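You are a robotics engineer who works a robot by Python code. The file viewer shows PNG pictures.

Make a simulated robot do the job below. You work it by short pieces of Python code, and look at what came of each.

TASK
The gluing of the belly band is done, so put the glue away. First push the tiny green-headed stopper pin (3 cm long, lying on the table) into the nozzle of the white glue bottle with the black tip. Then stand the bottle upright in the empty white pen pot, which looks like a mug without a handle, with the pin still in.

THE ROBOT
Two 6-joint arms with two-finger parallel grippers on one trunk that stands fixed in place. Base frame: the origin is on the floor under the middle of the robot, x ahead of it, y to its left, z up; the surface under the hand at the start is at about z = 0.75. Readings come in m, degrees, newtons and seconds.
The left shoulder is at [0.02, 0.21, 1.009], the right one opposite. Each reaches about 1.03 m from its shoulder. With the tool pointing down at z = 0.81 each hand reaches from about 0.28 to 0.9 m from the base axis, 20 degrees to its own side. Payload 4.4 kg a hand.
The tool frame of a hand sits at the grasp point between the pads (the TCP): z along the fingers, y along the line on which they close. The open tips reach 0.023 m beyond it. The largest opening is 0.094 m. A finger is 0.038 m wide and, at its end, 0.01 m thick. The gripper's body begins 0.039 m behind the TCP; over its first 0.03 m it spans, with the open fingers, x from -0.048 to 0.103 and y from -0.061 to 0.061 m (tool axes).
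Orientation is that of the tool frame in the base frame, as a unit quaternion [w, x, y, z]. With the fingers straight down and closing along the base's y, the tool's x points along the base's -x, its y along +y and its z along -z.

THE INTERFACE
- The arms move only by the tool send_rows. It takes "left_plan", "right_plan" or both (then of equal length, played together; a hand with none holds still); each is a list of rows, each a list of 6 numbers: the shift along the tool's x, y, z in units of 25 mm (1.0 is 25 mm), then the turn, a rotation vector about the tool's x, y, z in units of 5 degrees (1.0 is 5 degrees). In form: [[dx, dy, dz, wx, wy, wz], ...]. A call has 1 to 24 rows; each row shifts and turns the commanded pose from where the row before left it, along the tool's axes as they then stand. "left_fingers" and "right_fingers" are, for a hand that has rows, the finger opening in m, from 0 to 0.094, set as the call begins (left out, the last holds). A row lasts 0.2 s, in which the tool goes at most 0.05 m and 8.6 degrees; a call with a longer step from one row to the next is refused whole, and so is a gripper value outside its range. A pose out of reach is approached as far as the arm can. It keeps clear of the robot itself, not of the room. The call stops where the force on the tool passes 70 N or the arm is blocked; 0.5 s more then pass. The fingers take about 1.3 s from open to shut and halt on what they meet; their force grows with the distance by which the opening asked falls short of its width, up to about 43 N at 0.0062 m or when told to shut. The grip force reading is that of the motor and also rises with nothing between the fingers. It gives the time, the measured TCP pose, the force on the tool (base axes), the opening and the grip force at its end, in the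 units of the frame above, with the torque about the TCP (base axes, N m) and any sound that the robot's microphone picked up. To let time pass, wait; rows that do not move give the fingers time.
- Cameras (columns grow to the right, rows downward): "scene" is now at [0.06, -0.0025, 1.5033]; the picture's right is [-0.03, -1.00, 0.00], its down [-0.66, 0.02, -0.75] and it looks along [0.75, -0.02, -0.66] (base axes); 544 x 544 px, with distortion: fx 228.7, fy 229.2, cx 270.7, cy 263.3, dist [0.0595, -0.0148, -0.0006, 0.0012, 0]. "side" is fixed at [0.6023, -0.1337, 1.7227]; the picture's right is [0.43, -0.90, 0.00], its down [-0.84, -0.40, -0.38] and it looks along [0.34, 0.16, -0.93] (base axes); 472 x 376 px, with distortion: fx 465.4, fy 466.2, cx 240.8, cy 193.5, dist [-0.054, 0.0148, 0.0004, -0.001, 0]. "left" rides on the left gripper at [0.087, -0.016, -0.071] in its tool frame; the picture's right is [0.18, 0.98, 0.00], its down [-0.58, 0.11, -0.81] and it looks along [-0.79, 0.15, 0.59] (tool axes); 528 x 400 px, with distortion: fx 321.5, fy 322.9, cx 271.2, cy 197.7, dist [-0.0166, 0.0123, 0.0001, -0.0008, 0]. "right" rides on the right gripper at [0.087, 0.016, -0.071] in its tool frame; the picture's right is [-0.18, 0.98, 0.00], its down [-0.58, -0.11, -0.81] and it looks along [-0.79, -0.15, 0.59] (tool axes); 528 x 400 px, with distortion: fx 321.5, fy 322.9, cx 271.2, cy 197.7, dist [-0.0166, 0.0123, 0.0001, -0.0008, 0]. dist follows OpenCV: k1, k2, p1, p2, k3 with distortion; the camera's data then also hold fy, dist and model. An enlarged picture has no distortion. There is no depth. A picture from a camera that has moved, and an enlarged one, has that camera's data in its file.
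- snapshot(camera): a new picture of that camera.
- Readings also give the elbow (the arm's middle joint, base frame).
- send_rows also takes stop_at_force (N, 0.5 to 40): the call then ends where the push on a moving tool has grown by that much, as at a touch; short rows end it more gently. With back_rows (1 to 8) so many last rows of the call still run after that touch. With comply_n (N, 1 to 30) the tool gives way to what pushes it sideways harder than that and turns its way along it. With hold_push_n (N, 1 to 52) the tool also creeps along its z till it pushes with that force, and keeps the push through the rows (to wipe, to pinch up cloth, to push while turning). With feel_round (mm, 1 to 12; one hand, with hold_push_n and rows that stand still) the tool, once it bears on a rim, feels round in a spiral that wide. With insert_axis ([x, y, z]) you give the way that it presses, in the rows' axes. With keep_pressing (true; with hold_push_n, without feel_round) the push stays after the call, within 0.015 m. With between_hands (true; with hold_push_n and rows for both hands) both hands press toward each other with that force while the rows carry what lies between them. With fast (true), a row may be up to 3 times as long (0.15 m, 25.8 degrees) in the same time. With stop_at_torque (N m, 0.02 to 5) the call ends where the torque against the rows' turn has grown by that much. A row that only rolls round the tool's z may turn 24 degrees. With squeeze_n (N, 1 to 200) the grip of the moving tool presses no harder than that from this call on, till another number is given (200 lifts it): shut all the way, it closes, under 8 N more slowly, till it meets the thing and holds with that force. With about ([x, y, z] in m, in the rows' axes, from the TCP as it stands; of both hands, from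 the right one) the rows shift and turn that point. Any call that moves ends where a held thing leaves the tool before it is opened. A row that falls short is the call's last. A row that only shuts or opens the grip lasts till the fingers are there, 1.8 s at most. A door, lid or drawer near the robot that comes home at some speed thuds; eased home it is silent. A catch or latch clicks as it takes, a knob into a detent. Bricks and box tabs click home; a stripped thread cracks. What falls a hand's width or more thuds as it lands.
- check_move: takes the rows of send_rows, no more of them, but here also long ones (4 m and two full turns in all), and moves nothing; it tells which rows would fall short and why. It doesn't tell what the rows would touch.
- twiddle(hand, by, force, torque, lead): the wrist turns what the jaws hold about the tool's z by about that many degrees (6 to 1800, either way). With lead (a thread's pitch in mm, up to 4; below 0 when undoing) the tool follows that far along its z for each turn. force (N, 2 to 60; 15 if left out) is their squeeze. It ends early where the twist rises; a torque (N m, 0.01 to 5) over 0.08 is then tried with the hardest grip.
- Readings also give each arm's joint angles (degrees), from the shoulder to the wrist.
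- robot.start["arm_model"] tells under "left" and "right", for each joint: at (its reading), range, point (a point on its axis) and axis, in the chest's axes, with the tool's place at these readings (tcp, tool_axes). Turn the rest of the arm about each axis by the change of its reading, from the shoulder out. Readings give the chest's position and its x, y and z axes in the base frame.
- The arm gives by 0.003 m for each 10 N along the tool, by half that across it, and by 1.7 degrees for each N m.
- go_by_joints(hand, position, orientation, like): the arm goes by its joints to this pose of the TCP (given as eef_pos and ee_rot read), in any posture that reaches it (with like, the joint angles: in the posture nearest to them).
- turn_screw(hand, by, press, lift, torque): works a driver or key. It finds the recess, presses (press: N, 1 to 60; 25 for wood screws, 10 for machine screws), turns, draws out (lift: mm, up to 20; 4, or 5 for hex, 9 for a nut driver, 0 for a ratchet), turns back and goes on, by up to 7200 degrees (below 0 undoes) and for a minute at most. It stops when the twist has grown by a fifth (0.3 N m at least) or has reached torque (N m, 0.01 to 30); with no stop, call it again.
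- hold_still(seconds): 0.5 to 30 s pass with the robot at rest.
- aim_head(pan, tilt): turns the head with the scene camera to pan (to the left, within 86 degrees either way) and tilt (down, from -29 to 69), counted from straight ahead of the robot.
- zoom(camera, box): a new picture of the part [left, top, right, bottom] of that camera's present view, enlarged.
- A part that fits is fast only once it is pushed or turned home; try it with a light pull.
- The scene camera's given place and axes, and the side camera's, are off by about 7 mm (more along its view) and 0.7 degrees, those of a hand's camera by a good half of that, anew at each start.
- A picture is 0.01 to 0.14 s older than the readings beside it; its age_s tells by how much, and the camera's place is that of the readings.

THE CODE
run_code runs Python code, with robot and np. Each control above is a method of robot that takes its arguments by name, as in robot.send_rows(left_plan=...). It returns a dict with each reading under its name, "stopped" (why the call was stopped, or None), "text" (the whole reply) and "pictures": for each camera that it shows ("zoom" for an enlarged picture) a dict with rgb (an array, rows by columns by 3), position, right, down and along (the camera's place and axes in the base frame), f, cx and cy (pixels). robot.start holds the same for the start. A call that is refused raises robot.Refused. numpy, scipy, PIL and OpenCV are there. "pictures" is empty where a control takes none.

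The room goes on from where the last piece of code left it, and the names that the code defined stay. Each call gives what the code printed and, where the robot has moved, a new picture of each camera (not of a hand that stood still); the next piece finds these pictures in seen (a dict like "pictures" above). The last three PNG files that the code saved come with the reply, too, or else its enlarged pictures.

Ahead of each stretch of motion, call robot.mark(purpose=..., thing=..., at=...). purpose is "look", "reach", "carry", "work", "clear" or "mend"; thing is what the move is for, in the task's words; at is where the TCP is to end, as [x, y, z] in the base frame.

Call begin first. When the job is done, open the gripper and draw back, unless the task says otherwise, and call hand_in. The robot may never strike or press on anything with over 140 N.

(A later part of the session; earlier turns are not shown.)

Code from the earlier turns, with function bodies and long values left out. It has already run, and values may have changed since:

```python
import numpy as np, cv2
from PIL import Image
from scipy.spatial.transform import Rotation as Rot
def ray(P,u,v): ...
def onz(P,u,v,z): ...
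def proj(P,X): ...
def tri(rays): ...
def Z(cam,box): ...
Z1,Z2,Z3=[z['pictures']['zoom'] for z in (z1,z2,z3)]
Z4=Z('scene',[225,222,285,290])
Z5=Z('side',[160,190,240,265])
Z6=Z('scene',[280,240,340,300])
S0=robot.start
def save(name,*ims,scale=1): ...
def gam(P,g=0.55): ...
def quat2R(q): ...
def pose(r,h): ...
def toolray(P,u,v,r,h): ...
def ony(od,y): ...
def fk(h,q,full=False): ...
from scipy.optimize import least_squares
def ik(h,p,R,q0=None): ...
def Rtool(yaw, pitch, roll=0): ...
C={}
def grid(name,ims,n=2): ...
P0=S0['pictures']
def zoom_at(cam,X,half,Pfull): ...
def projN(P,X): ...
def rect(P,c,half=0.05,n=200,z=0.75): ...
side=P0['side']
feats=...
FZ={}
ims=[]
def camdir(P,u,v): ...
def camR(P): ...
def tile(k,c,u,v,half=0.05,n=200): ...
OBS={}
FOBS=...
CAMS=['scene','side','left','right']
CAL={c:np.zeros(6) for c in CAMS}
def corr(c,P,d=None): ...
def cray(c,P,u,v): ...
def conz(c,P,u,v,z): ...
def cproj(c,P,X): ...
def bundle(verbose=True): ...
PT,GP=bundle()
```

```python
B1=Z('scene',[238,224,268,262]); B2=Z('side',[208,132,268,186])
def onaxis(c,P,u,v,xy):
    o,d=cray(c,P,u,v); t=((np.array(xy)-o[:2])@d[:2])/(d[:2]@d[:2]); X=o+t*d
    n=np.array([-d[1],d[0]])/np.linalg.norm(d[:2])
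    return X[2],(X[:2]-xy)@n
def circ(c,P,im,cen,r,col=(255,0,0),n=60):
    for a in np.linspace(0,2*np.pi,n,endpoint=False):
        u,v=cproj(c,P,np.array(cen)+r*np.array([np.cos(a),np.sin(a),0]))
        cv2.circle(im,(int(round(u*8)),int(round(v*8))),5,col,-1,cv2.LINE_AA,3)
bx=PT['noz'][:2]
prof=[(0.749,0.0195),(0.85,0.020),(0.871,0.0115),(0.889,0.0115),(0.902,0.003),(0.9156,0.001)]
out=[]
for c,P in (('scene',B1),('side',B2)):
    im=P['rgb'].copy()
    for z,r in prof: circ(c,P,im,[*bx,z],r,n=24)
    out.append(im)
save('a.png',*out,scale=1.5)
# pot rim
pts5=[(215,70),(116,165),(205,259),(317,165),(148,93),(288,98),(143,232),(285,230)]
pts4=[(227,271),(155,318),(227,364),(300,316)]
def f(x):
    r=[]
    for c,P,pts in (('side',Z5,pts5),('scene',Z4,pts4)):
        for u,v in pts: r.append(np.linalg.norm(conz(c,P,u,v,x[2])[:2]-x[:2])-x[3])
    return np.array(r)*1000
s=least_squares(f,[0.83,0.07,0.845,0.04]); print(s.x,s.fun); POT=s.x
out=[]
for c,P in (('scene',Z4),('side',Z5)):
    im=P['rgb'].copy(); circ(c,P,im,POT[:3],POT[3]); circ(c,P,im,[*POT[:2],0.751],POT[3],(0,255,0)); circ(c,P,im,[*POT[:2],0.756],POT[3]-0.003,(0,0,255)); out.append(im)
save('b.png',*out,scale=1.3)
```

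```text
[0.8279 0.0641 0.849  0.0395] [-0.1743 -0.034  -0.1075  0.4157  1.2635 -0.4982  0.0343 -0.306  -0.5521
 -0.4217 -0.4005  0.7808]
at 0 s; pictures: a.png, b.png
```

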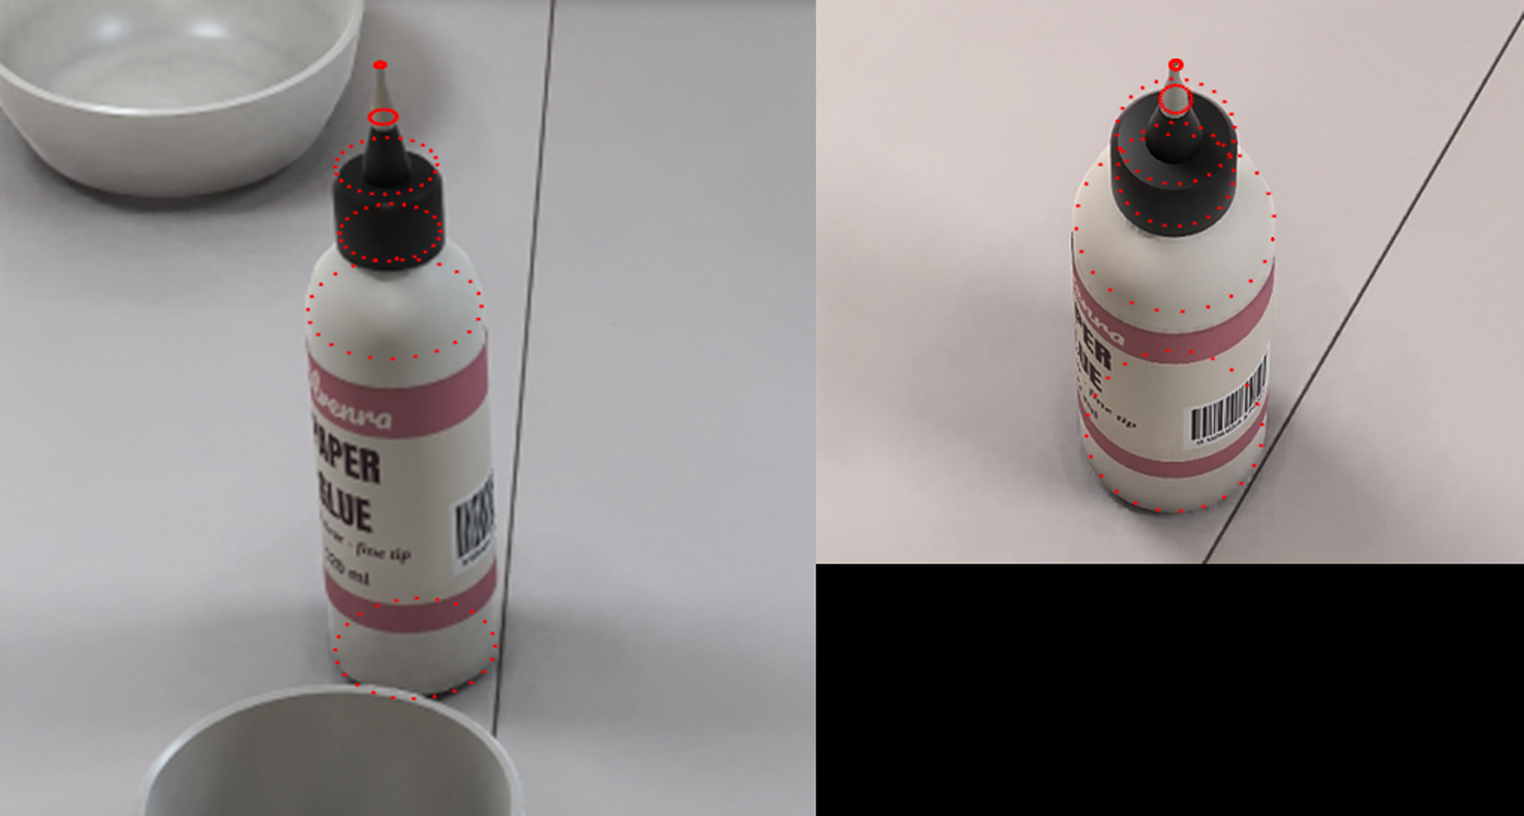

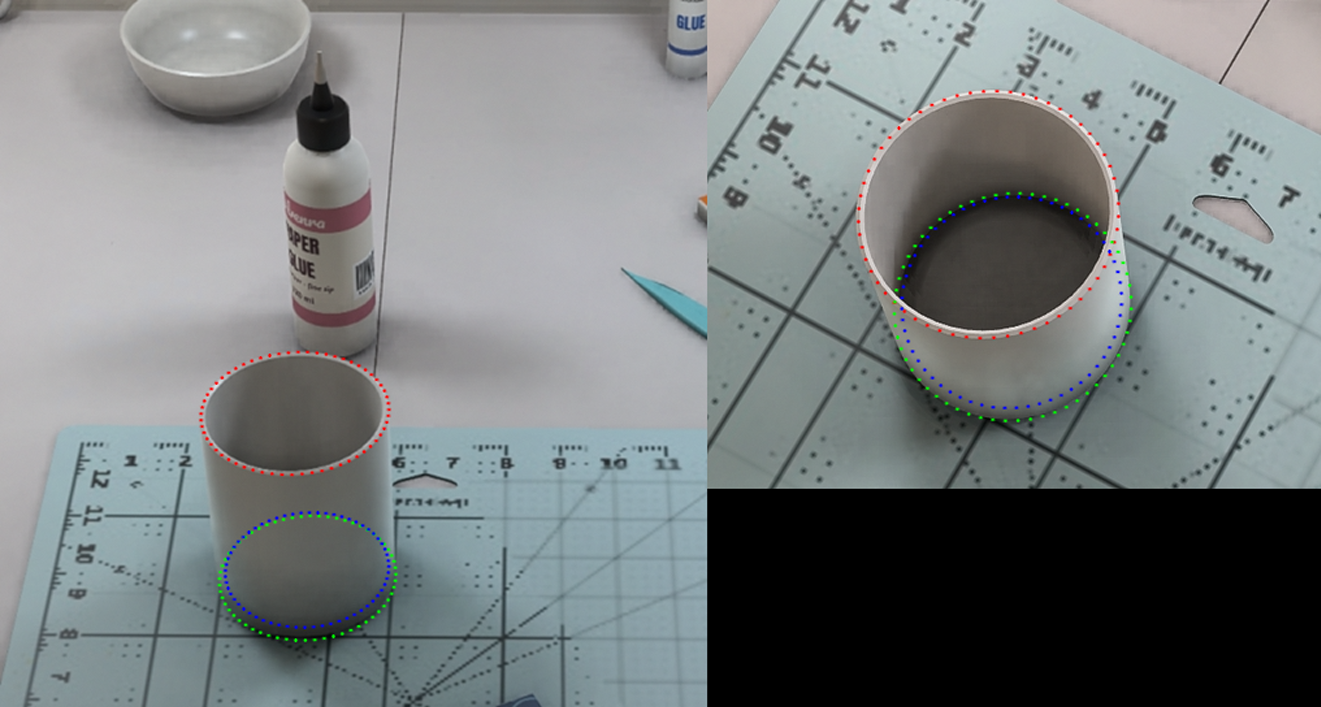

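```python
G1=Z('scene',[290,140,390,260]); G2=Z('scene',[100,140,220,260])
save('a.png',gam(G2,0.7),gam(G1,0.7),scale=1.3)
print('lampR',tri([cray('scene',P0['scene'],313,163),cray('side',P0['side'],422,105)]))
print('lampL',tri([cray('scene',P0['scene'],195,163),cray('side',P0['side'],130,-20)]))
for nm,uv,z in [('bowl',(372,240),0.79),('runner',(353,292),0.765),('globe',(396,204),0.79),('wbowl',(253,77),0.79),('band',(150,295),0.76)]:
    print(nm,conz('side',P0['side'],*uv,z))
noz=PT['noz']
for yaw in (10,15,20,25,30,35,40,45):
    R=Rtool(yaw,3); p=noz+[0,0,0.003]-R@np.array([0.0145,0,0.021]); 
    q,e=ik('right',p,R,[10,70,0,45,60,20,-60]); q2,e2=ik('right',p,R,[10,70,0,45,-40,-20,40])
    print(yaw,p,np.round(q),round(e,2),np.round(q2),round(e2,2))
for yaw in (-8,-20,-30):
  for pit in (15,20,25,30):
    R=Rtool(yaw,pit,180); p=np.array([1.002,0.0553,0.877])-R@np.array([-0.011,0,0.010])
    q,e=ik('left',p,R,[-10,70,0,45,-20,20,170]);q2,e2=ik('left',p,R,[-10,70,0,45,-20,20,-170]);print('L',yaw,pit,p,np.round(q),round(e,2),np.round(q2),round(e2,2))
```

```text
lampR (array([ 1.0183, -0.2092,  1.1973]), [np.float64(0.0035285337157458722), np.float64(0.0035285337157457985)])
lampL (array([1.0453, 0.2665, 1.1902]), [np.float64(0.0035149666879559943), np.float64(0.0035149666879558655)])
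bowl [ 0.9696 -0.2732  0.79  ]
runner [ 0.8569 -0.2791  0.765 ]
globe [ 1.0691 -0.2934  0.79  ]
wbowl [1.2315 0.1261 0.79  ]
band [0.6701 0.0968 0.76  ]
10 [0.9826 0.0513 0.9342] [-18.  84.   0.  30.  29. -21. -46.] 0.0 [-18.  84.   0.  30.  29. -21. -46.] 0.0
15 [0.983  0.0495 0.9342] [-18.  83.   0.  35.  13. -20. -31.] 0.0 [-18.  83.   0.  35.  13. -20. -31.] 0.0
20 [0.9835 0.0478 0.9342] [  -8.   83.    0.   28.  140.   16. -161.] 0.0 [-16.  82.   0.  39.  -4. -21. -16.] 0.0
25 [0.9842 0.0462 0.9342] [  -9.   84.    0.   23.  111.   15. -132.] 0.0 [-15.  82.   0.  41. -20. -23.  -2.] 0.0
30 [0.985  0.0447 0.9342] [  -9.   85.    0.   18.   91.   18. -113.] 0.0 [-13.  82.   0.  42. -34. -25.  11.] 0.0
35 [0.986  0.0432 0.9342] [ -9.  88.   0.  12.  76.  23. -98.] 0.0 [-12.  83.   0.  41. -49. -28.  23.] 0.0
40 [0.9871 0.0418 0.9342] [ -9.  92.   0.   2.  65.  29. -86.] 3.67 [-10.  85.   0.  38. -63. -30.  35.] 0.0
45 [0.9882 0.0405 0.9342] [ -9.  92.   0.   2.  66.  34. -87.] 12.01 [ -7.  89.   0.  28. -80. -34.  51.] 0.0
L -8 15 [0.9953 0.0562 0.8902] [-8. 81.  0. 27. 75. -6. 86.] 0.0 [ -10.  101.    0.    2.  -54.    9. -145.] 23.74
L -8 20 [0.9964 0.0561 0.8908] [ -4.  81.   0.  27. 133.  -5.  27.] 0.0 [ -11.   99.    0.    2.  -40.   16. -158.] 18.62
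L -8 25 [0.9976 0.0559 0.8912] [-11.  95.   0.   2. -11.  22. 172.] 28.65 [  -4.   79.    0.   43. -143.    8.  -56.] 0.0
L -8 30 [0.9989 0.0557 0.8915] [-11.  95.   0.   2. -12.  27. 172.] 28.85 [  -6.   79.    0.   45. -108.    9.  -89.] 0.0
L -20 15 [0.9956 0.0576 0.8902] [-10.  79.   0.  42. -14. -12. 172.] 4.14 [  -8.   80.    0.   43.  -30.  -13. -172.] 7.09
L -20 20 [0.9967 0.0572 0.8908] [-10.  80.   0.  39. -14.  -4. 172.] 2.94 [  -9.   80.    0.   42.  -30.   -6. -172.] 3.16
L -20 25 [0.9979 0.0568 0.8912] [-10.  82.   0.  31.  -3.   7. 162.] 0.0 [  -9.   80.    0.   41.  -38.   -1. -165.] 0.0
L -20 30 [0.999  0.0564 0.8915] [-11.  84.   0.  26. -10.  16. 168.] 0.0 [ -10.   80.    0.   37.  -30.    7. -172.] 6.64
L -30 15 [0.9961 0.0587 0.8902] [ -9.  78.   0.  47. -19. -14. 172.] 33.98 [  -5.   80.    0.   46.  -59.  -20. -149.] 0.0
L -30 20 [0.9971 0.0581 0.8908] [-10.  78.   0.  45. -19.  -7. 172.] 32.97 [  -5.   80.    0.   45.  -73.  -16. -136.] 0.0
L -30 25 [0.9982 0.0575 0.8912] [-10.  78.   0.  41. -18.   1. 172.] 32.32 [  -3.   80.    0.   42. -101.  -14. -109.] 0.0
L -30 30 [0.9993 0.0569 0.8915] [ -9.  89.   0.   9.  12.  31. 142.] 5.94 [  -0.   88.    0.   19. -148.  -27.  -62.] 0.14
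at 0 s; pictures: a.png
```

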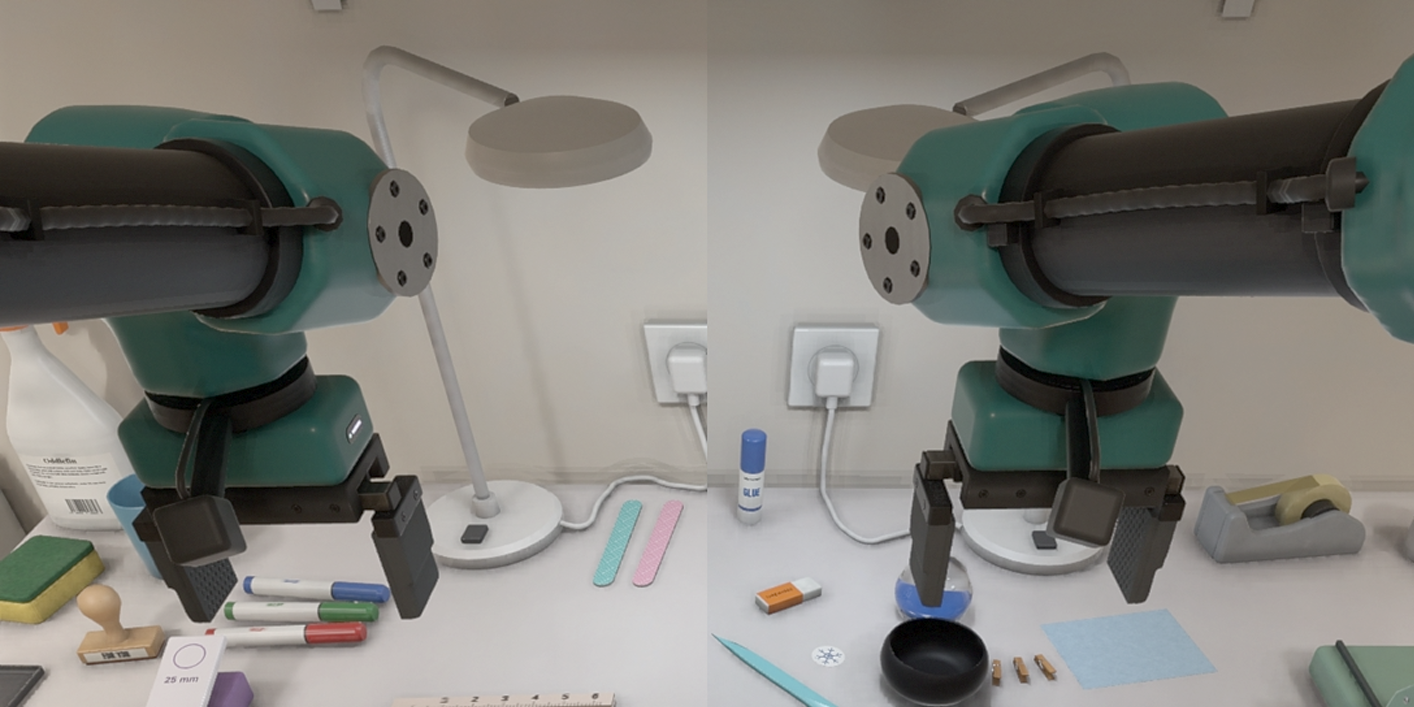

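```python
from scipy.spatial.transform import Slerp
from scipy.interpolate import CubicSpline
def rows_from(poses):
    rows=[]
    for (p,R),(p2,R2) in zip(poses[:-1],poses[1:]):
        rows.append([float(x) for x in np.r_[R.T@(p2-p)/0.025,np.degrees(Rot.from_matrix(R.T@R2).as_rotvec())/5]])
    return rows
def ease(n,a=0.25):
    t=(np.arange(n)+0.5)/n; v=np.minimum(1,np.minimum(t,1-t)/a); v=np.sin(v*np.pi/2)
    return np.r_[0,np.cumsum(v)/v.sum()]
def bez(ctrl,s):
    P=[np.array(c,float) for c in ctrl]
    while len(P)>1: P=[a*(1-s)+b*s for a,b in zip(P[:-1],P[1:])]
    return P[0]
def path(p0,R0,p1,R1,n,via=(),rs=(0,1),a=0.25):
    w=Rot.from_matrix(R0.T@R1).as_rotvec(); out=[]
    for s in ease(n,a):
        t=np.clip((s-rs[0])/(rs[1]-rs[0]),0,1)
        out.append((bez([p0,*via,p1],s),R0@Rot.from_rotvec(w*t).as_matrix()))
    return out
def maxstep(rows):
    a=np.array(rows); return np.linalg.norm(a[:,:3],axis=1).max()*0.025,np.linalg.norm(a[:,3:],axis=1).max()*5
def jpath(h,poses,q0):
    qs=[];q=q0
    for p,R in poses:
        q,e=ik(h,p,R,q); qs.append(np.r_[q,e])
    return np.array(qs)
def show(r,h='right'):
    print(r['stopped'],'t',r['time_s'],{k[len(h)+1:]:r[k] for k in r if k.startswith(h+'_')})
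head=PT['head'].copy(); head[2]=0.7511
Rg=Rtool(-0.8,89); pg=head-Rg@np.array([0.015,0,0.0208]); print(pg)
p0,R0=pose(S0,'right')
ph=pg+[0,0,0.015]
A=path(p0,R0,ph,Rg,14,via=[pg+[-0.03,0,0.16]])
print(maxstep(rows_from(A)))
Ri=Rtool(28,3.4); pi_=noz+[0,0,0.028+0.012]-Ri@np.array([0.015,0,0.0208])
Bp=path(pg,Rg,pi_,Ri,20,via=[pg+[-0.02,0,0.2],pi_+[-0.04,-0.1,0.02]],rs=(0.08,0.95))
print(maxstep(rows_from(Bp)))
qa=jpath('right',A+Bp,S0['right_joint angles']); print(np.round(qa))
r=robot.check_move(right_plan=rows_from([A[0],A[7],A[-1],Bp[0]]+Bp[2::2]+[(pi_-[0,0,0.04],Ri)])); print(r['text'])
```

```text
[ 0.8787 -0.2362  0.7722]
(np.float64(0.04373502225740938), np.float64(0.11180765376549787))
(np.float64(0.02785135773569998), np.float64(6.270037232371086))
[[-15.  29.   0.  89. -21.  68.  24.   0.]
 [-14.  30.   0.  88. -21.  68.  23.   0.]
 [-13.  33.   0.  85. -21.  67.  22.   0.]
 [-11.  38.   0.  81. -22.  66.  21.   0.]
 [-10.  43.   0.  76. -22.  66.  20.   0.]
 [ -8.  48.   0.  70. -22.  66.  18.   0.]
 [ -7.  53.   0.  65. -22.  66.  17.   0.]
 [ -6.  58.   0.  59. -22.  67.  16.   0.]
 [ -5.  62.   0.  52. -22.  68.  14.   0.]
 [ -4.  67.   0.  45. -22.  69.  13.   0.]
 [ -4.  73.   0.  38. -21.  71.  11.   0.]
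 [ -3.  79.   0.  28. -21.  74.   9.   0.]
 [ -2.  86.   0.  15. -21.  79.   7.   2.]
 [ -2.  87.   0.  15. -21.  77.   7.   5.]
 [ -2.  87.   0.  15. -21.  77.   7.   6.]
 [ -1.  88.   0.  15. -21.  76.   7.   7.]
 [ -2.  88.   0.  15. -21.  76.   7.   6.]
 [ -2.  87.   0.  15. -21.  78.   7.   5.]
 [ -3.  85.   0.  15. -21.  79.   7.   3.]
 [ -3.  75.   0.  34. -21.  67.   9.   0.]
 [ -4.  69.   0.  44. -21.  57.  10.   0.]
 [ -5.  66.   0.  51. -21.  49.  10.   0.]
 [ -6.  63.   0.  55. -22.  41.  10.   0.]
 [ -7.  61.   0.  58. -22.  34.  10.   0.]
 [ -8.  60.   0.  61. -23.  27.  11.   0.]
 [ -9.  60.   0.  63. -25.  20.  12.   0.]
 [-10.  60.   0.  64. -28.  13.  14.   0.]
 [-10.  61.   0.  67. -45.   4.  30.   1.]
 [-12.  63.   0.  60. -17.   2.   1.   3.]
 [-13.  65.   0.  58. -13.  -3.  -5.   0.]
 [-13.  68.   0.  57. -20. -11.   1.   0.]
 [-14.  71.   0.  54. -24. -17.   3.   0.]
 [-14.  74.   0.  51. -26. -22.   5.   0.]
 [-14.  77.   0.  47. -28. -23.   6.   0.]
 [-15.  78.   0.  44. -28. -22.   6.   0.]
 [-15.  79.   0.  43. -29. -22.   7.   0.]]
right hand would fall short: row 2, 3, 4, 10, 11 (row 2: the arm is stretched; short by 0.018 m and 0.0 degrees; another posture of the arm reaches the last pose)
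at 0 s; pictures: scene, side
```

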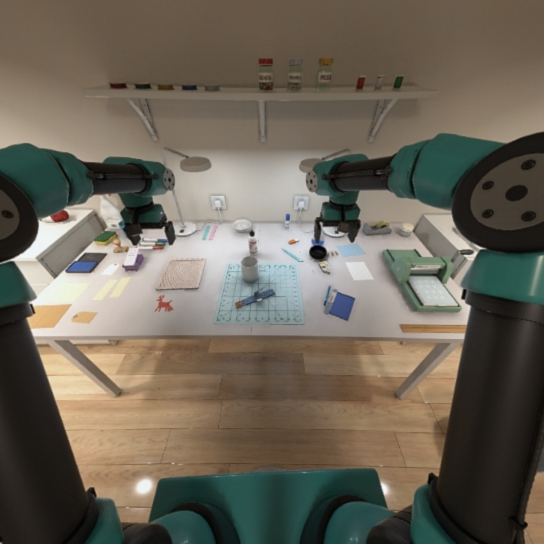

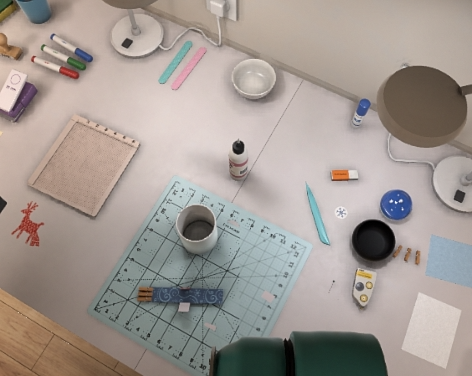

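```python
for pit in (85,84,83,82,81,80):
    Rg=Rtool(-0.8,pit); pg=head-Rg@np.array([0.015,0,0.0212])
    r=robot.check_move(right_plan=rows_from([(p0,R0),(pg+[-0.05,0,0.1],Rg),(pg+[0,0,0.015],Rg),(pg-[0,0,0.002],Rg)]))
    print(pit,pg,np.round(ik('right',pg,Rg,[-2,75,0,45,-22,55,12])[0]),r['text'][:150])
Rg=Rtool(-0.8,82); pg=head-Rg@np.array([0.015,0,0.0212])
for yaw in (15,20,25,30,35):
    Ri=Rtool(yaw,-3.6); pi_=noz+[0,0,0.028+0.012]-Ri@np.array([0.015,0,0.0212])
    Bp=path(pg,Rg,pi_,Ri,20,via=[pg+[-0.02,0,0.2],pi_+[-0.04,-0.1,0.02]],rs=(0.08,0.95))
    r=robot.check_move(right_plan=rows_from([(p0,R0),(pg+[-0.05,0,0.1],Rg)]+Bp+[(pi_-[0,0,0.04],Ri)])); print(yaw,r['text'])
    print(np.round(ik('right',pi_-[0,0,0.04],Ri,[-15,79,0,43,-29,-22,7])[0]))
print(np.round(jpath('right',Bp,[-2,75,0,45,-22,55,12])))
```

```text
85 [ 0.8772 -0.2362  0.7735] [ -1.  83.   0.  27. -22.  67.  10.] every row is in reach
84 [ 0.8768 -0.2362  0.7738] [ -1.  81.   0.  31. -23.  64.  11.] every row is in reach
83 [ 0.8764 -0.2362  0.774 ] [ -1.  80.   0.  35. -23.  61.  11.] every row is in reach
82 [ 0.876  -0.2362  0.7742] [ -1.  78.   0.  38. -24.  58.  12.] every row is in reach
81 [ 0.8756 -0.2362  0.7744] [ -1.  77.   0.  40. -25.  56.  13.] every row is in reach
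80 [ 0.8752 -0.2362  0.7746] [ -1.  76.   0.  42. -25.  54.  14.] every row is in reach
15 right hand would fall short: row 15, 16, 17, 18, 19, 20, 21, 22, 23 (row 15: joint 4 at its end (1 is at the shoulder); short by 0.006 m and 3.0 degrees; another posture of the arm reaches the last pose)
[-17.  85.   0.  37.   3. -30. -22.]
20 right hand would fall short: row 14, 15, 16, 17, 18, 19, 20, 21, 22, 23 (row 14: joint 4 at its end (1 is at the shoulder); short by 0.007 m and 3.0 degrees; another posture of the arm reaches the last pose)
[-16.  84.   0.  39.  -8. -30. -12.]
25 right hand would fall short: row 12, 14, 15, 16, 17, 18, 19, 20, 21, 22, 23 (row 12: the arm can't take that pose from this posture; short by 0.006 m and 2.0 degrees; another posture of the arm reaches the last pose)
[-14.  84.   0.  41. -20. -31.  -2.]
30 right hand would fall short: row 13, 14, 15, 16 (row 13: the arm can't take that pose from this posture; short by 0.022 m and 6.0 degrees; another posture of the arm reaches the last pose)
[-13.  84.   0.  41. -32. -33.   8.]
35 every row is in reach
[-11.  85.   0.  40. -44. -34.  19.]
[[  -1.   78.    0.   38.  -24.   58.   12.    0.]
 [  -1.   78.    0.   38.  -24.   58.   13.    0.]
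 [  -2.   76.    0.   40.  -24.   59.   13.    0.]
 [  -3.   74.    0.   41.  -24.   60.   13.    0.]
 [  -3.   69.    0.   49.  -24.   51.   13.    0.]
 [  -4.   65.    0.   55.  -24.   44.   13.    0.]
 [  -5.   62.    0.   60.  -23.   37.   12.    0.]
 [  -6.   60.    0.   63.  -23.   30.   11.    0.]
 [  -6.   59.    0.   65.  -22.   23.    9.    0.]
 [  -7.   58.    0.   66.  -20.   17.    6.    0.]
 [  -8.   59.    0.   65.  -15.   11.    0.    0.]
 [  -9.   60.    0.   62.   -0.    8.  -15.    0.]
 [  -9.   62.    0.   56.   24.    8.  -41.    0.]
 [  -9.   64.    0.   50.   50.   10.  -68.    0.]
 [  -8.   67.    0.   45.   72.   13.  -92.    0.]
 [  -7.   70.    0.   40.   88.   18. -108.    0.]
 [  -7.   74.    0.   35.   97.   22. -118.    0.]
 [  -7.   78.    0.   28.  100.   26. -122.    0.]
 [  -7.   82.    0.   21.   99.   27. -121.    0.]
 [  -8.   85.    0.   17.   95.   26. -116.    0.]
 [  -8.   85.    0.   15.   93.   26. -114.    0.]]
at 0 s; pictures: scene, side
```

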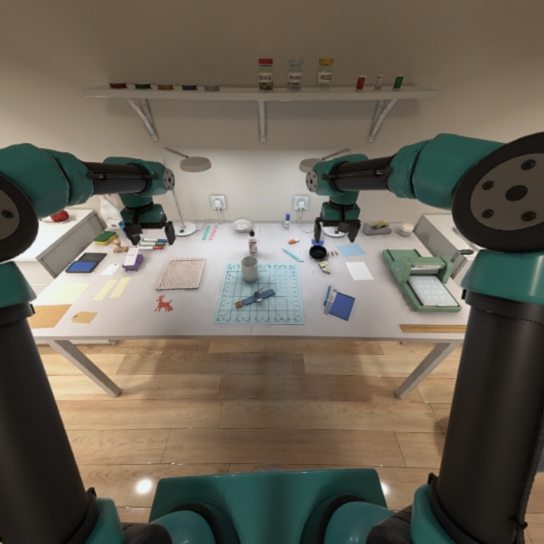

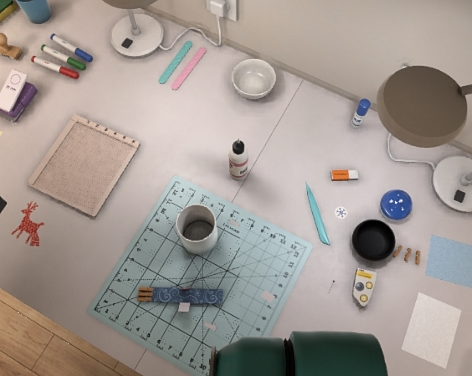

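```python
Rg=Rtool(-0.8,84); pg=head-Rg@np.array([0.015,0,0.0212])
ph=pg+[0,0,0.014]
A=path(p0,R0,ph,Rg,15,via=[pg+[-0.03,0,0.14]],rs=(0,0.8))
print(maxstep(rows_from(A)), robot.check_move(right_plan=rows_from(A))['text'])
robot.mark(purpose='reach',thing='green-headed stopper pin',at=[float(x) for x in pg])
r1=robot.send_rows(right_plan=rows_from(A),right_fingers=0.016)
show(r1); print(ph, r1.keys())
CMD=(ph.copy(),Rg.copy())
Pf=robot.snapshot(camera='right'); print(Pf.keys()); Pf=Pf['pictures']['right']
uv=cproj('right',Pf,(PT['head']+PT['tip'])/2); print(uv)
H1=Z('right',[uv[0]-80,uv[1]-45,uv[0]+80,uv[1]+75])
im=gam(H1,0.7).copy()
for X in (PT['head'],PT['tip']):
    u,v=cproj('right',H1,X); print(u,v); cv2.drawMarker(im,(int(u),int(v)),(255,0,0),cv2.MARKER_CROSS,7,1)
save('a.png',im,scale=2)
```

```text
(np.float64(0.04231562252135867), np.float64(0.6145529334597899)) every row is in reach
None t 3.5 {'eef_pos': [0.8763, -0.2339, 0.7884], 'ee_rot': [0.051, 0.008, 0.999, 0.001], 'force': [-0.2, 0.0, -0.1], 'moment': [0.0, 0.01, 0.0], 'opening': 0.0163, 'grasp_force': 0.0, 'joint angles': [-1.9, 80.2, 0.0, 31.2, -22.3, 64.8, 10.6], 'elbow': [0.4897, -0.2105, 1.05]}
[ 0.8768 -0.2362  0.7878] dict_keys(['stopped', 'text', 'time_s', 'left_eef_pos', 'left_ee_rot', 'left_force', 'left_moment', 'left_opening', 'left_grasp_force', 'left_joint angles', 'left_elbow', 'right_eef_pos', 'right_ee_rot', 'right_force', 'right_moment', 'right_opening', 'right_grasp_force', 'right_joint angles', 'right_elbow', "right joints allow a turn about the tool's z of", 'chest position', 'chest axes', 'head pan, tilt', 'pictures'])
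dict_keys(['stopped', 'text', 'taken', 'pictures'])
[253.1635  64.2077]
291.9939940987132 259.54593682599074
228.91756218285792 16.79610366512361
at 3 s; pictures: scene, right, side, a.png
```

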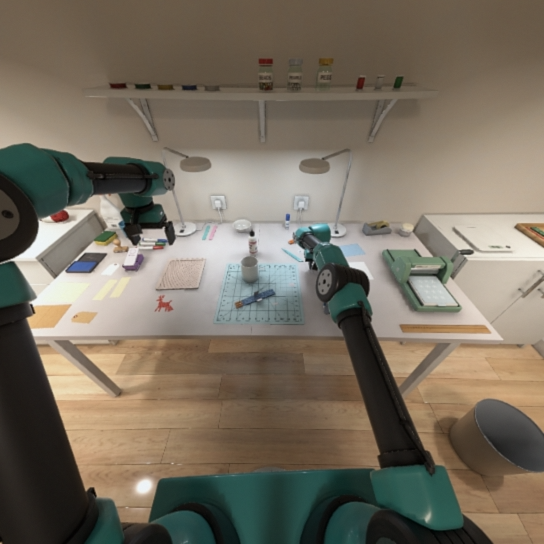

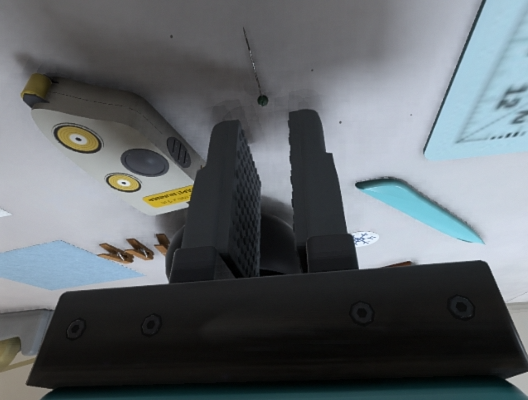

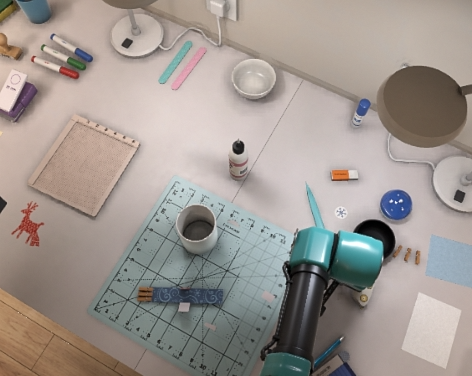

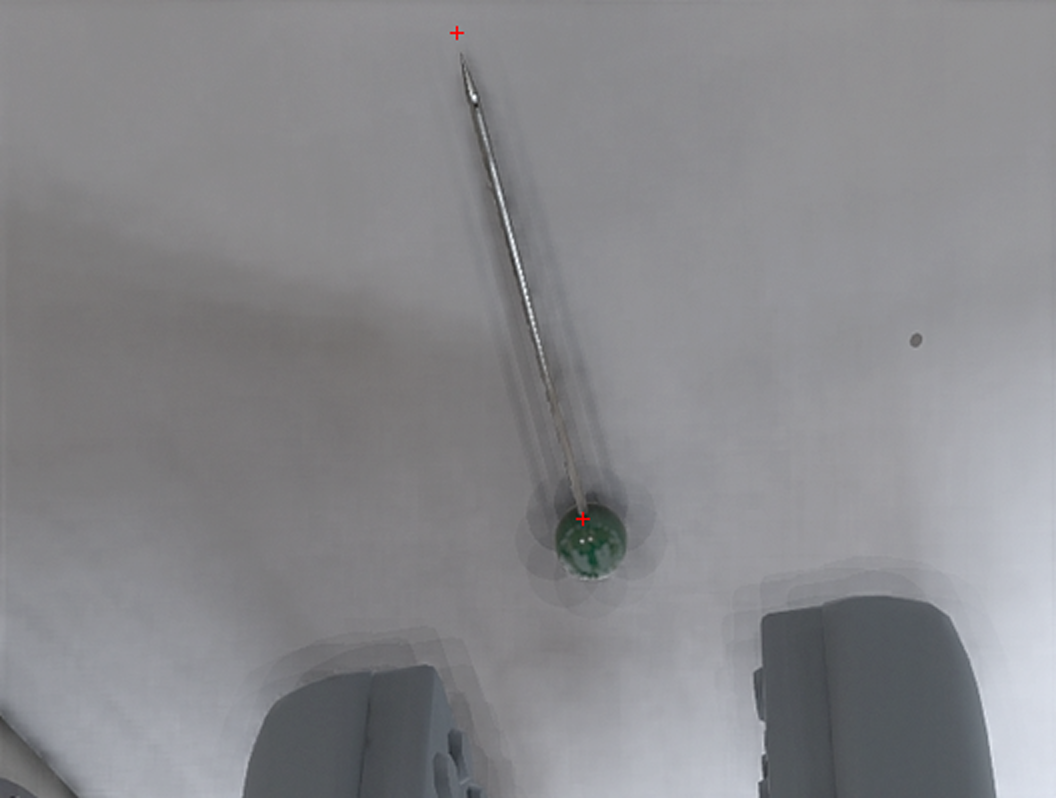

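```python
def h2(u,v,s=2): return ((u+0.5)/s-0.5,(v+0.5)/s-0.5)
OBS['head'][1].append(('right',H1,*h2(591,542))); OBS['tip'][1].append(('right',H1,*h2(461,54))); OBS['speck'][1].append(('right',H1,*h2(916,340)))
OBS['head']=(0.0021,OBS['head'][1])
FOBS+= [('right',r1,H1,*h2(432,665),1,-1),('right',r1,H1,*h2(763,617),1,1)]
p1,R1=pose(r1,'right')
print('before: head',conz('right',H1,*h2(591,542),0.751),'tip',conz('right',H1,*h2(461,54),0.7492))
PT,GP=bundle()
zt=GP[0]
hd=conz('right',H1,*h2(591,542),zt+0.0021); tp=conz('right',H1,*h2(461,54),zt+0.0002)
print(PT['head'],PT['tip'],hd,tp,np.linalg.norm(hd-tp),np.degrees(np.arctan2(*(hd-tp)[[1,0]])))
o,d=cray('right',H1,*h2(591,542)); o2,da=cray('right',H1,*h2(555.5,542)); o2,db=cray('right',H1,*h2(627,542))
print('ball dia',np.linalg.norm(hd-o)*np.linalg.norm(da-db))
print('in tool',R1.T@(hd-p1),R1.T@(tp-p1))
print(r1['text'])
print(Rot.from_matrix(Rg.T@R1).as_rotvec()*57.3, camR(H1).T@R1, camR(P0['right']).T@R0)
print(R1.T@(H1['position']-p1),R0.T@(P0['right']['position']-p0))
```

```text
before: head [ 0.8657 -0.236   0.751 ] tip [ 0.8367 -0.2358  0.7492]
snow side [-0.0025 -0.1481]
snow scene [0.0303 0.5963]
snow right [0.0026 0.3643]
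label side [-0.743   0.0178]
label scene [0.0674 0.0574]
label right [-0.5219  0.3523]
w1 side [0.6386 0.4039]
w1 right [ 0.8095 -0.1716]
w2 side [ 0.0866 -0.8695]
w2 scene [0.3283 1.0846]
matR side [-0.5591 -0.6491]
matR scene [0.3754 0.6841]
matR right [-0.3956  0.1995]
matL side [0.3094 0.1318]
matL scene [0.443  0.2503]
matL left [ 0.7353 -0.0199]
files side [-0.5167 -0.1424]
files scene [-0.0515 -0.3205]
files left [-0.5362 -0.1291]
blue side [0.4317 0.0157]
blue scene [0.8982 1.1082]
blue right [1.4229 0.4864]
deer side [ 0.2334 -0.542 ]
deer scene [0.0544 0.7679]
head side [ 0.4155 -3.6715]
head right [1.5698 3.4667]
head scene [-1.1267 -3.1042]
head right [-1.8556 -3.6948]
tip side [ 0.4668 -3.6866]
tip right [1.1914 3.3214]
tip scene [-0.8517 -1.2108]
tip right [-1.5118 -2.4481]
speck side [-0.8596  9.1455]
speck right [-4.5396 -9.0754]
speck right [3.4968 6.6413]
board side [-0.097  -0.1788]
board scene [0.017  0.1226]
board left [-0.1372 -0.0226]
noz side [0.2031 0.1529]
noz scene [-0.2427 -0.0714]
finger right 1 -1 [-0.1606  0.2689]
finger right -1 -1 [-0.3317  0.2175]
finger right 1 1 [-0.4502 -0.085 ]
finger right -1 1 [-0.2518  0.0668]
finger left 1 -1 [-0.0933  0.2935]
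finger left -1 -1 [-0.0974 -0.0655]
finger left 1 1 [-0.1056 -0.2504]
finger left -1 1 [0.3084 0.1016]
finger right 1 -1 [ 0.6803 -0.2473]
finger right 1 1 [ 0.5482 -0.3733]
scene [-8.4518 -5.1454 -1.825 ] [0.0028 0.8605 0.11  ]
side [ 0.9779 -2.9851 -3.6514] [-0.6118  0.4604 -0.3166]
left [ 4.9357  2.5554 -0.8545] [0.4666 0.3292 0.2626]
right [-0.356  -4.9445  0.8323] [ 0.7882 -0.3312 -0.032 ]
table,hw,zf,yo [0.7382 0.0183 0.0224 0.0007] cost 1070.113092652981
[ 0.8681 -0.238   0.7424] [ 0.8399 -0.238   0.7388] [ 0.875  -0.2377  0.7403] [ 0.8429 -0.2373  0.7384] 0.032149057721807706 -0.7169324280542926
ball dia 0.004645366620268885
in tool [ 0.0061 -0.0039  0.0477] [ 0.0383 -0.0041  0.0463]
time_s: 3.5
left_eef_pos: [0.6535, 0.3329, 1.1111]
left_ee_rot: [-0.001, 0.0, 1.0, 0.0]
left_force: [-0.2, 0.3, -0.1]
left_moment: [-0.01, -0.05, -0.02]
left_opening: 0.0943
left_grasp_force: 0.1
left_joint angles: [-4.1, 28.9, 0.0, 84.1, -21.4, 69.8, 12.0]
left_elbow: [0.2838, 0.3268, 1.3827]
right_eef_pos: [0.8763, -0.2339, 0.7884]
right_ee_rot: [0.051, 0.008, 0.999, 0.001]
right_force: [-0.2, 0.0, -0.1]
right_moment: [0.0, 0.01, 0.0]
right_opening: 0.0163
right_grasp_force: 0.0
right_joint angles: [-1.9, 80.2, 0.0, 31.2, -22.3, 64.8, 10.6]
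right_elbow: [0.4897, -0.2105, 1.05]
right joints allow a turn about the tool's z of: [160.0, -180.0]
chest position: [0.0003, 0.0006, 1.0086]
chest axes: [[1.0, 0.0, 0.0], [0.0, 1.0, 0.0], [0.0, 0.0, 1.0]]
head pan, tilt: [-1.6, 41.6]
[-0.149   0.1562  0.1255] [[-0.1842  0.9829 -0.0013]
 [-0.5809 -0.1099 -0.8065]
 [-0.7929 -0.1478  0.5912]] [[-0.1832  0.9831 -0.0011]
 [-0.582  -0.1093 -0.8058]
 [-0.7923 -0.147   0.5922]]
[ 0.0863  0.0158 -0.0724] [ 0.0868  0.0169 -0.0727]
at 3 s; pictures: none, as the robot has not moved
```

```python
OBS['speck'][1].pop()
def mountR(h):
    s=1 if h=='left' else -1
    Rm=R0.T@camR(P0['right'])
    Rm2=R1.T@camR(H1)
    Rm=Rot.from_matrix([Rm,Rm2]).mean().as_matrix()
    if h=='left':
        M=np.diag([1,-1,1]); Rm=M@Rm@np.diag([-1,1,1])
    return Rm
MR={h:mountR(h) for h in('left','right')}; MP={'left':np.array([0.087,-0.016,-0.071]),'right':np.array([0.087,0.016,-0.071])}
print(MR)
def tool_from_cam(h,P):
    R=camR(P)@MR[h].T; return P['position']-R@MP[h],R
def tray(h,P,u,v):
    d=CAL[h]; o=MP[h]+MR[h]@d[:3]; R=MR[h]@Rot.from_rotvec(d[3:]).as_matrix()
    v=R@np.r_[camdir(P,u,v),1]; return o,v/np.linalg.norm(v)
def tproj(h,P,X):
    d=CAL[h]; o=MP[h]+MR[h]@d[:3]; R=MR[h]@Rot.from_rotvec(d[3:]).as_matrix()
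    Q=dict(P); Q.update(position=o,right=R[:,0],down=R[:,1],along=R[:,2]); return proj(Q,X)
def pkey(c,P): return (c,)+tuple(np.round(P['position'],4))
PE={}
def bundle(verbose=True):
    names=list(OBS)
    X0=[tri([ray(P,u,v) for c,P,u,v in OBS[n][1]])[0] for n in names]
    keys=sorted({pkey(c,P) for n in names for c,P,u,v in OBS[n][1] if c in('left','right')})
    pre={n:[(c,pkey(c,P),P['position'],camR(P),camdir(P,u,v)) for c,P,u,v in OBS[n][1]] for n in names}
    fpre=[(c,r[c+'_opening'],camdir(P,u,v),sx,sy) for c,r,P,u,v,sx,sy in FOBS]
    nk=len(keys); x0=np.r_[np.zeros(24),0.75,0.018,0.0225,0.0008,np.zeros(6*nk),np.ravel(X0)]; o0=28+6*nk
    def f(x,rep=False):
        D={c:x[6*i:6*i+6] for i,c in enumerate(CAMS)}; dR={c:Rot.from_rotvec(D[c][3:]).as_matrix() for c in CAMS}
        E={k:x[28+6*i:34+6*i] for i,k in enumerate(keys)}; eR={k:Rot.from_rotvec(E[k][3:]).as_matrix() for k in keys}
        zt,hw,zf,yo=x[24:28]; res=[]
        for c in CAMS:
            k=1 if c in('scene','side') else 0.6
            res+=list(D[c][:3]/(0.006*k))+list(D[c][3:]/np.radians(0.6*k))
        for k in keys: res+=list(E[k][:3]/0.0006)+list(E[k][3:]/np.radians(0.1))
        res+=[(zt-0.75)/0.003,(hw-0.018)/0.001,(zf-0.0225)/0.0004,(yo-0.0008)/0.0004]
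        for i,n in enumerate(names):
            X=x[o0+3*i:o0+3+3*i]
            if OBS[n][0] is not None: res.append((X[2]-zt-OBS[n][0])/0.0003)
            for c,k,o,R,xy in pre[n]:
                if k in E: o=o+E[k][:3]; R=eR[k]@R
                Y=(R@dR[c]).T@(X-o-R@D[c][:3]); e=(Y[:2]/Y[2]-xy)*Y[2]
                res+=list(e/(0.0004 if Y[2]>0.25 else 0.0001))
                if rep: print(n,c,e*1000)
        for c,op,xy,sx,sy in fpre:
            X=np.array([sx*hw,sy*(op/2+yo),zf]); R=MR[c]
            Y=(R@dR[c]).T@(X-MP[c]-R@D[c][:3]); e=(Y[:2]/Y[2]-xy)*Y[2]; res+=list(e/0.0002)
            if rep: print('finger',c,sx,sy,e*1000)
        return np.array(res)
    s=least_squares(f,x0,x_scale=0.001)
    if verbose: f(s.x,True)
    for i,c in enumerate(CAMS): CAL[c]=s.x[6*i:6*i+6]; print(c,CAL[c][:3]*1000,np.degrees(CAL[c][3:]))
    for i,k in enumerate(keys): PE[k]=s.x[28+6*i:34+6*i]; print(np.array(k[1:]),PE[k][:3]*1000,np.degrees(PE[k][3:]))
    print('table,hw,zf,yo',s.x[24:28],'cost',s.cost)
    return {n:s.x[o0+3*i:o0+3+3*i] for i,n in enumerate(names)},s.x[24:28]
def corr(c,P,d=None):
    d=CAL[c] if d is None else d
    R=camR(P); o=P['position']; k=pkey(c,P)
    if k in PE: o=o+PE[k][:3]; R=Rot.from_rotvec(PE[k][3:]).as_matrix()@R
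    return o+R@d[:3], R@Rot.from_rotvec(d[3:]).as_matrix()
def tool_est(h,P):
    R=camR(P); o=P['position']; k=pkey(h,P)
    if k in PE: o=o+PE[k][:3]; R=Rot.from_rotvec(PE[k][3:]).as_matrix()@R
    R=R@MR[h].T; return o-R@MP[h],R
PT,GP=bundle()
zt=GP[0]
hd=conz('right',H1,*h2(591,542),zt+0.0021); tp=conz('right',H1,*h2(461,54),zt+0.0002)
print(PT['head'],PT['tip'],hd,tp,np.linalg.norm(hd-tp),np.degrees(np.arctan2(*(hd-tp)[[1,0]])))
o,d=cray('right',H1,*h2(591,542)); o2,da=cray('right',H1,*h2(555.5,542)); o2,db=cray('right',H1,*h2(627,542))
print('ball dia',np.linalg.norm(hd-o)*np.linalg.norm(da-db))
pe,Re=tool_est('right',H1); print(pe,p1)
print('in tool',Re.T@(hd-pe),Re.T@(tp-pe), PT['noz'])
```

```text
{'left': array([[ 0.1837, -0.5815, -0.7926],
       [ 0.983 ,  0.1096,  0.1474],
       [ 0.0012, -0.8062,  0.5917]]), 'right': array([[-0.1837, -0.5815, -0.7926],
       [ 0.983 , -0.1096, -0.1474],
       [-0.0012, -0.8062,  0.5917]])}
snow side [-0.0222  0.0395]
snow scene [-0.1914  0.0759]
snow right [-0.1818  0.1106]
label side [ 0.0696 -0.0257]
label scene [ 0.012  -0.0194]
label right [ 0.0515 -0.0632]
w1 side [ 0.0985 -0.0474]
w1 right [ 0.0593 -0.1294]
w2 side [ 0.1196 -0.1152]
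w2 scene [-0.061   0.2434]
matR side [-0.4035 -0.1696]
matR scene [0.3608 0.03  ]
matR right [-0.0713  0.0894]
matL side [ 0.0181 -0.0154]
matL scene [-0.1057  0.0348]
matL left [-0.0979  0.0317]
files side [-0.1541 -0.001 ]
files scene [ 0.242  -0.0154]
files left [0.1032 0.0521]
blue side [0.1081 0.0664]
blue scene [0.0463 0.1468]
blue right [0.1971 0.0932]
deer side [ 0.0291 -0.0638]
deer scene [0.0053 0.0915]
head side [-0.0245  0.1182]
head right [ 0.0504 -0.1416]
head scene [-0.1423 -0.7363]
head right [-0.0144 -0.0211]
tip side [-0.0961  0.1701]
tip right [-0.0294  0.0845]
tip scene [0.1604 0.1565]
tip right [0.0146 0.0129]
speck side [ 0.0266 -0.0523]
speck right [-0.008  -0.0683]
board side [ 0.0387 -0.0476]
board scene [-0.1017  0.032 ]
board left [-0.0853 -0.0232]
noz side [0.2008 0.151 ]
noz scene [-0.2398 -0.0708]
finger right 1 -1 [-0.052   0.0522]
finger right -1 -1 [-0.0216  0.0214]
finger right 1 1 [ 0.0748 -0.1187]
finger right -1 1 [-0.1199  0.0121]
finger left 1 -1 [-0.0549  0.1196]
finger left -1 -1 [ 0.0705 -0.2395]
finger left 1 1 [-0.0252 -0.0976]
finger left -1 1 [0.048  0.2019]
finger right 1 -1 [0.0931 0.0639]
finger right 1 1 [ 0.005  -0.0084]
scene [-3.4265 -6.9555 -3.3827] [0.3305 0.4996 0.1928]
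side [ 1.93    1.6134 -7.6004] [-0.1173  0.2636 -0.3894]
left [ 5.9457 -0.1742 -2.8959] [-0.4221  0.2672 -0.0669]
right [-0.8634 -5.2705 -0.4702] [0.0283 0.1306 0.0163]
[0.5647 0.3172 1.1823] [ 0.0393 -0.1757  0.1642] [-0.0418 -0.0454  0.0112]
[ 0.5504 -0.1991  1.1917] [ 0.07    0.1427 -0.1004] [ 0.0452 -0.0109  0.0187]
[ 0.7833 -0.2168  0.8517] [-0.1     0.0356 -0.2788] [ 0.0045  0.0188 -0.0052]
table,hw,zf,yo [0.7519 0.0185 0.0226 0.0008] cost 15.143324409409683
[ 0.864  -0.2348  0.7539] [ 0.8356 -0.2345  0.7521] [ 0.864  -0.2347  0.754 ] [ 0.8356 -0.2345  0.7521] 0.028464631611505302 -0.4365396415585343
ball dia 0.004100595494120183
[ 0.8767 -0.2341  0.7896] [ 0.8763 -0.2339  0.7884]
in tool [ 0.0163 -0.0009  0.0341] [ 0.0448 -0.0012  0.0331] [1.0016 0.0558 0.9185]
at 3 s; pictures: none, as the robot has not moved
```

```python
def rows_tool(steps): return [[float(x) for x in np.r_[np.array(s[:3])/0.025,np.array(s[3:] if len(s)>3 else [0,0,0])/5]] for s in steps]
dn=Rg.T@np.array([0,0,-1.]); lat=np.array([0.0009,-0.0008,0])
steps=[dn*0.003+lat*0.5,dn*0.003+lat*0.5,dn*0.002,dn*0.0015,dn*0.001]+[dn*0.0006]*10
r2=robot.send_rows(right_plan=rows_tool(steps),stop_at_force=2.5)
show(r2); print(r2['text'][:300])
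H2=Z('right',[215,30,315,150])
H2b=Z('right',[225,90,305,150])
im=gam(H2b,0.6).copy()
for X in ([0.0147,0,0.0206],):
    u,v=tproj('right',H2b,X); print(u,v); cv2.drawMarker(im,(int(u),int(v)),(255,0,0),cv2.MARKER_CROSS,7,1)
save('a.png',gam(H2,0.6),im,scale=1.5)
print(tool_from_cam('right',H2)[0])
```

```text
stopped in row 14 (right hand): the force on the tool changed by as much as was asked; the commanded pose now lies on the row's line, as far along as the tool got t 6.7 {'eef_pos': [0.8751, -0.2343, 0.7744], 'ee_rot': [0.052, 0.008, 0.999, 0.001], 'force': [-0.1, 0.4, 1.1], 'moment': [-0.02, -0.02, 0.03], 'opening': 0.0162, 'grasp_force': 0.0, 'joint angles': [-1.5, 80.8, 0.0, 31.8, -22.6, 63.6, 10.8], 'elbow': [0.4848, -0.2104, 1.0451]}
time_s: 6.7
left_eef_pos: [0.6534, 0.3329, 1.1111]
left_ee_rot: [-0.001, 0.0, 1.0, 0.0]
left_force: [0.5, -0.2, -0.8]
left_moment: [0.03, 0.01, 0.02]
left_opening: 0.0943
left_grasp_force: 0.0
left_joint angles: [-4.1, 28.9, 0.0, 84.1, -21.4, 69.8, 12.0]
left_elbow: [0.2838, 0.3268, 1.3827]
right_ee
268.31817892798375 252.03769647557198
[ 0.8759 -0.2338  0.7746]
at 7 s; pictures: scene, right, side, a.png
```

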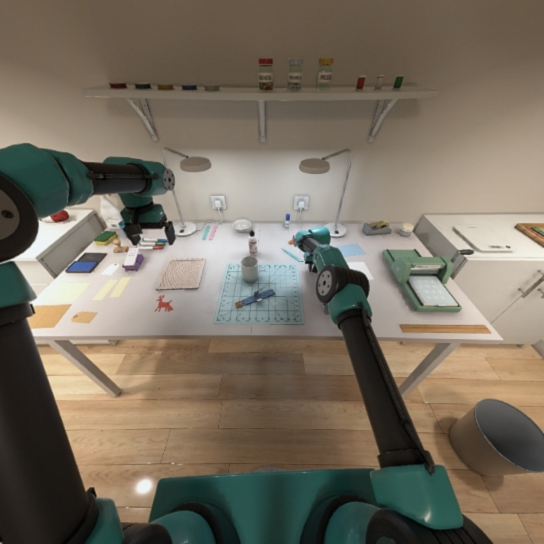

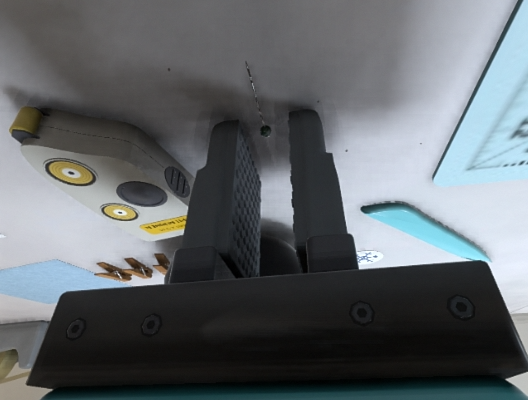

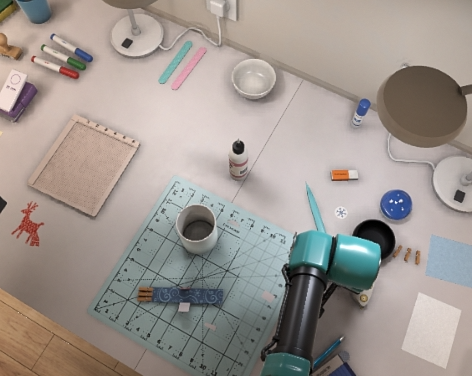

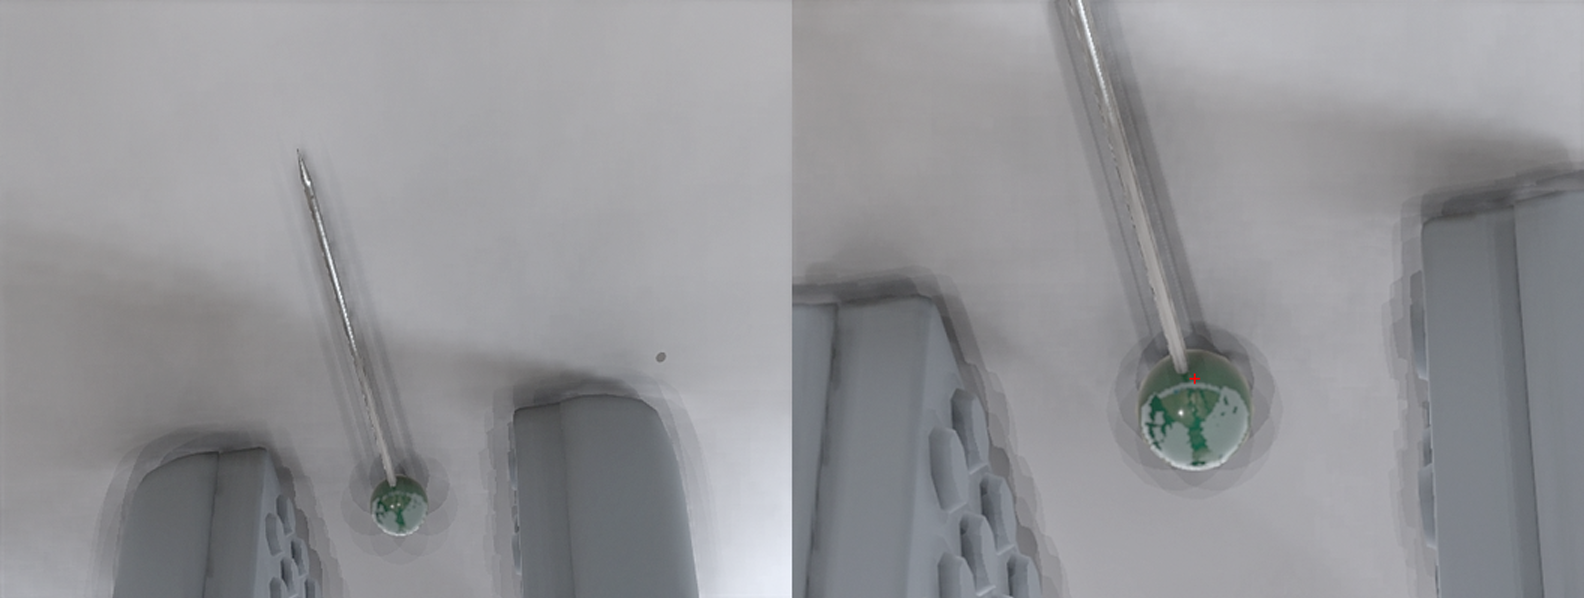

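```python
def onplane(od,n,c): o,d=od; return o+d*(c-o@n)/(d@n)
pe,Re=tool_from_cam('right',H2); dn=Re.T@np.array([0,0,-1.])
c=np.array([0.019,0,0.023])@dn
hT=onplane(tray('right',H2b,*h2(1196-792,410,1.5)),dn,c-0.002); tT=onplane(tray('right',H2,*h2(298,149,1.5)),dn,c-0.0002)
print(hT,tT,np.linalg.norm(hT-tT))
o,da=tray('right',H2b,*h2(1139-792,410,1.5)); o,db=tray('right',H2b,*h2(1253-792,410,1.5)); print(np.linalg.norm(hT-o)*np.linalg.norm(da-db))
print(onplane(tray('right',H2b,*h2(930-792,297,1.5)),np.array([0,0,1.]),0.0226),onplane(tray('right',H2b,*h2(1423-792,221,1.5)),np.array([0,0,1.]),0.0226))
```

```text
[ 0.0123 -0.0004  0.0217] [ 0.0412 -0.0007  0.0205] 0.02899908368857061
0.004196141106581689
[ 0.0184 -0.0089  0.0226] [0.0185 0.0089 0.0226]
at 7 s; pictures: none, as the robot has not moved
```

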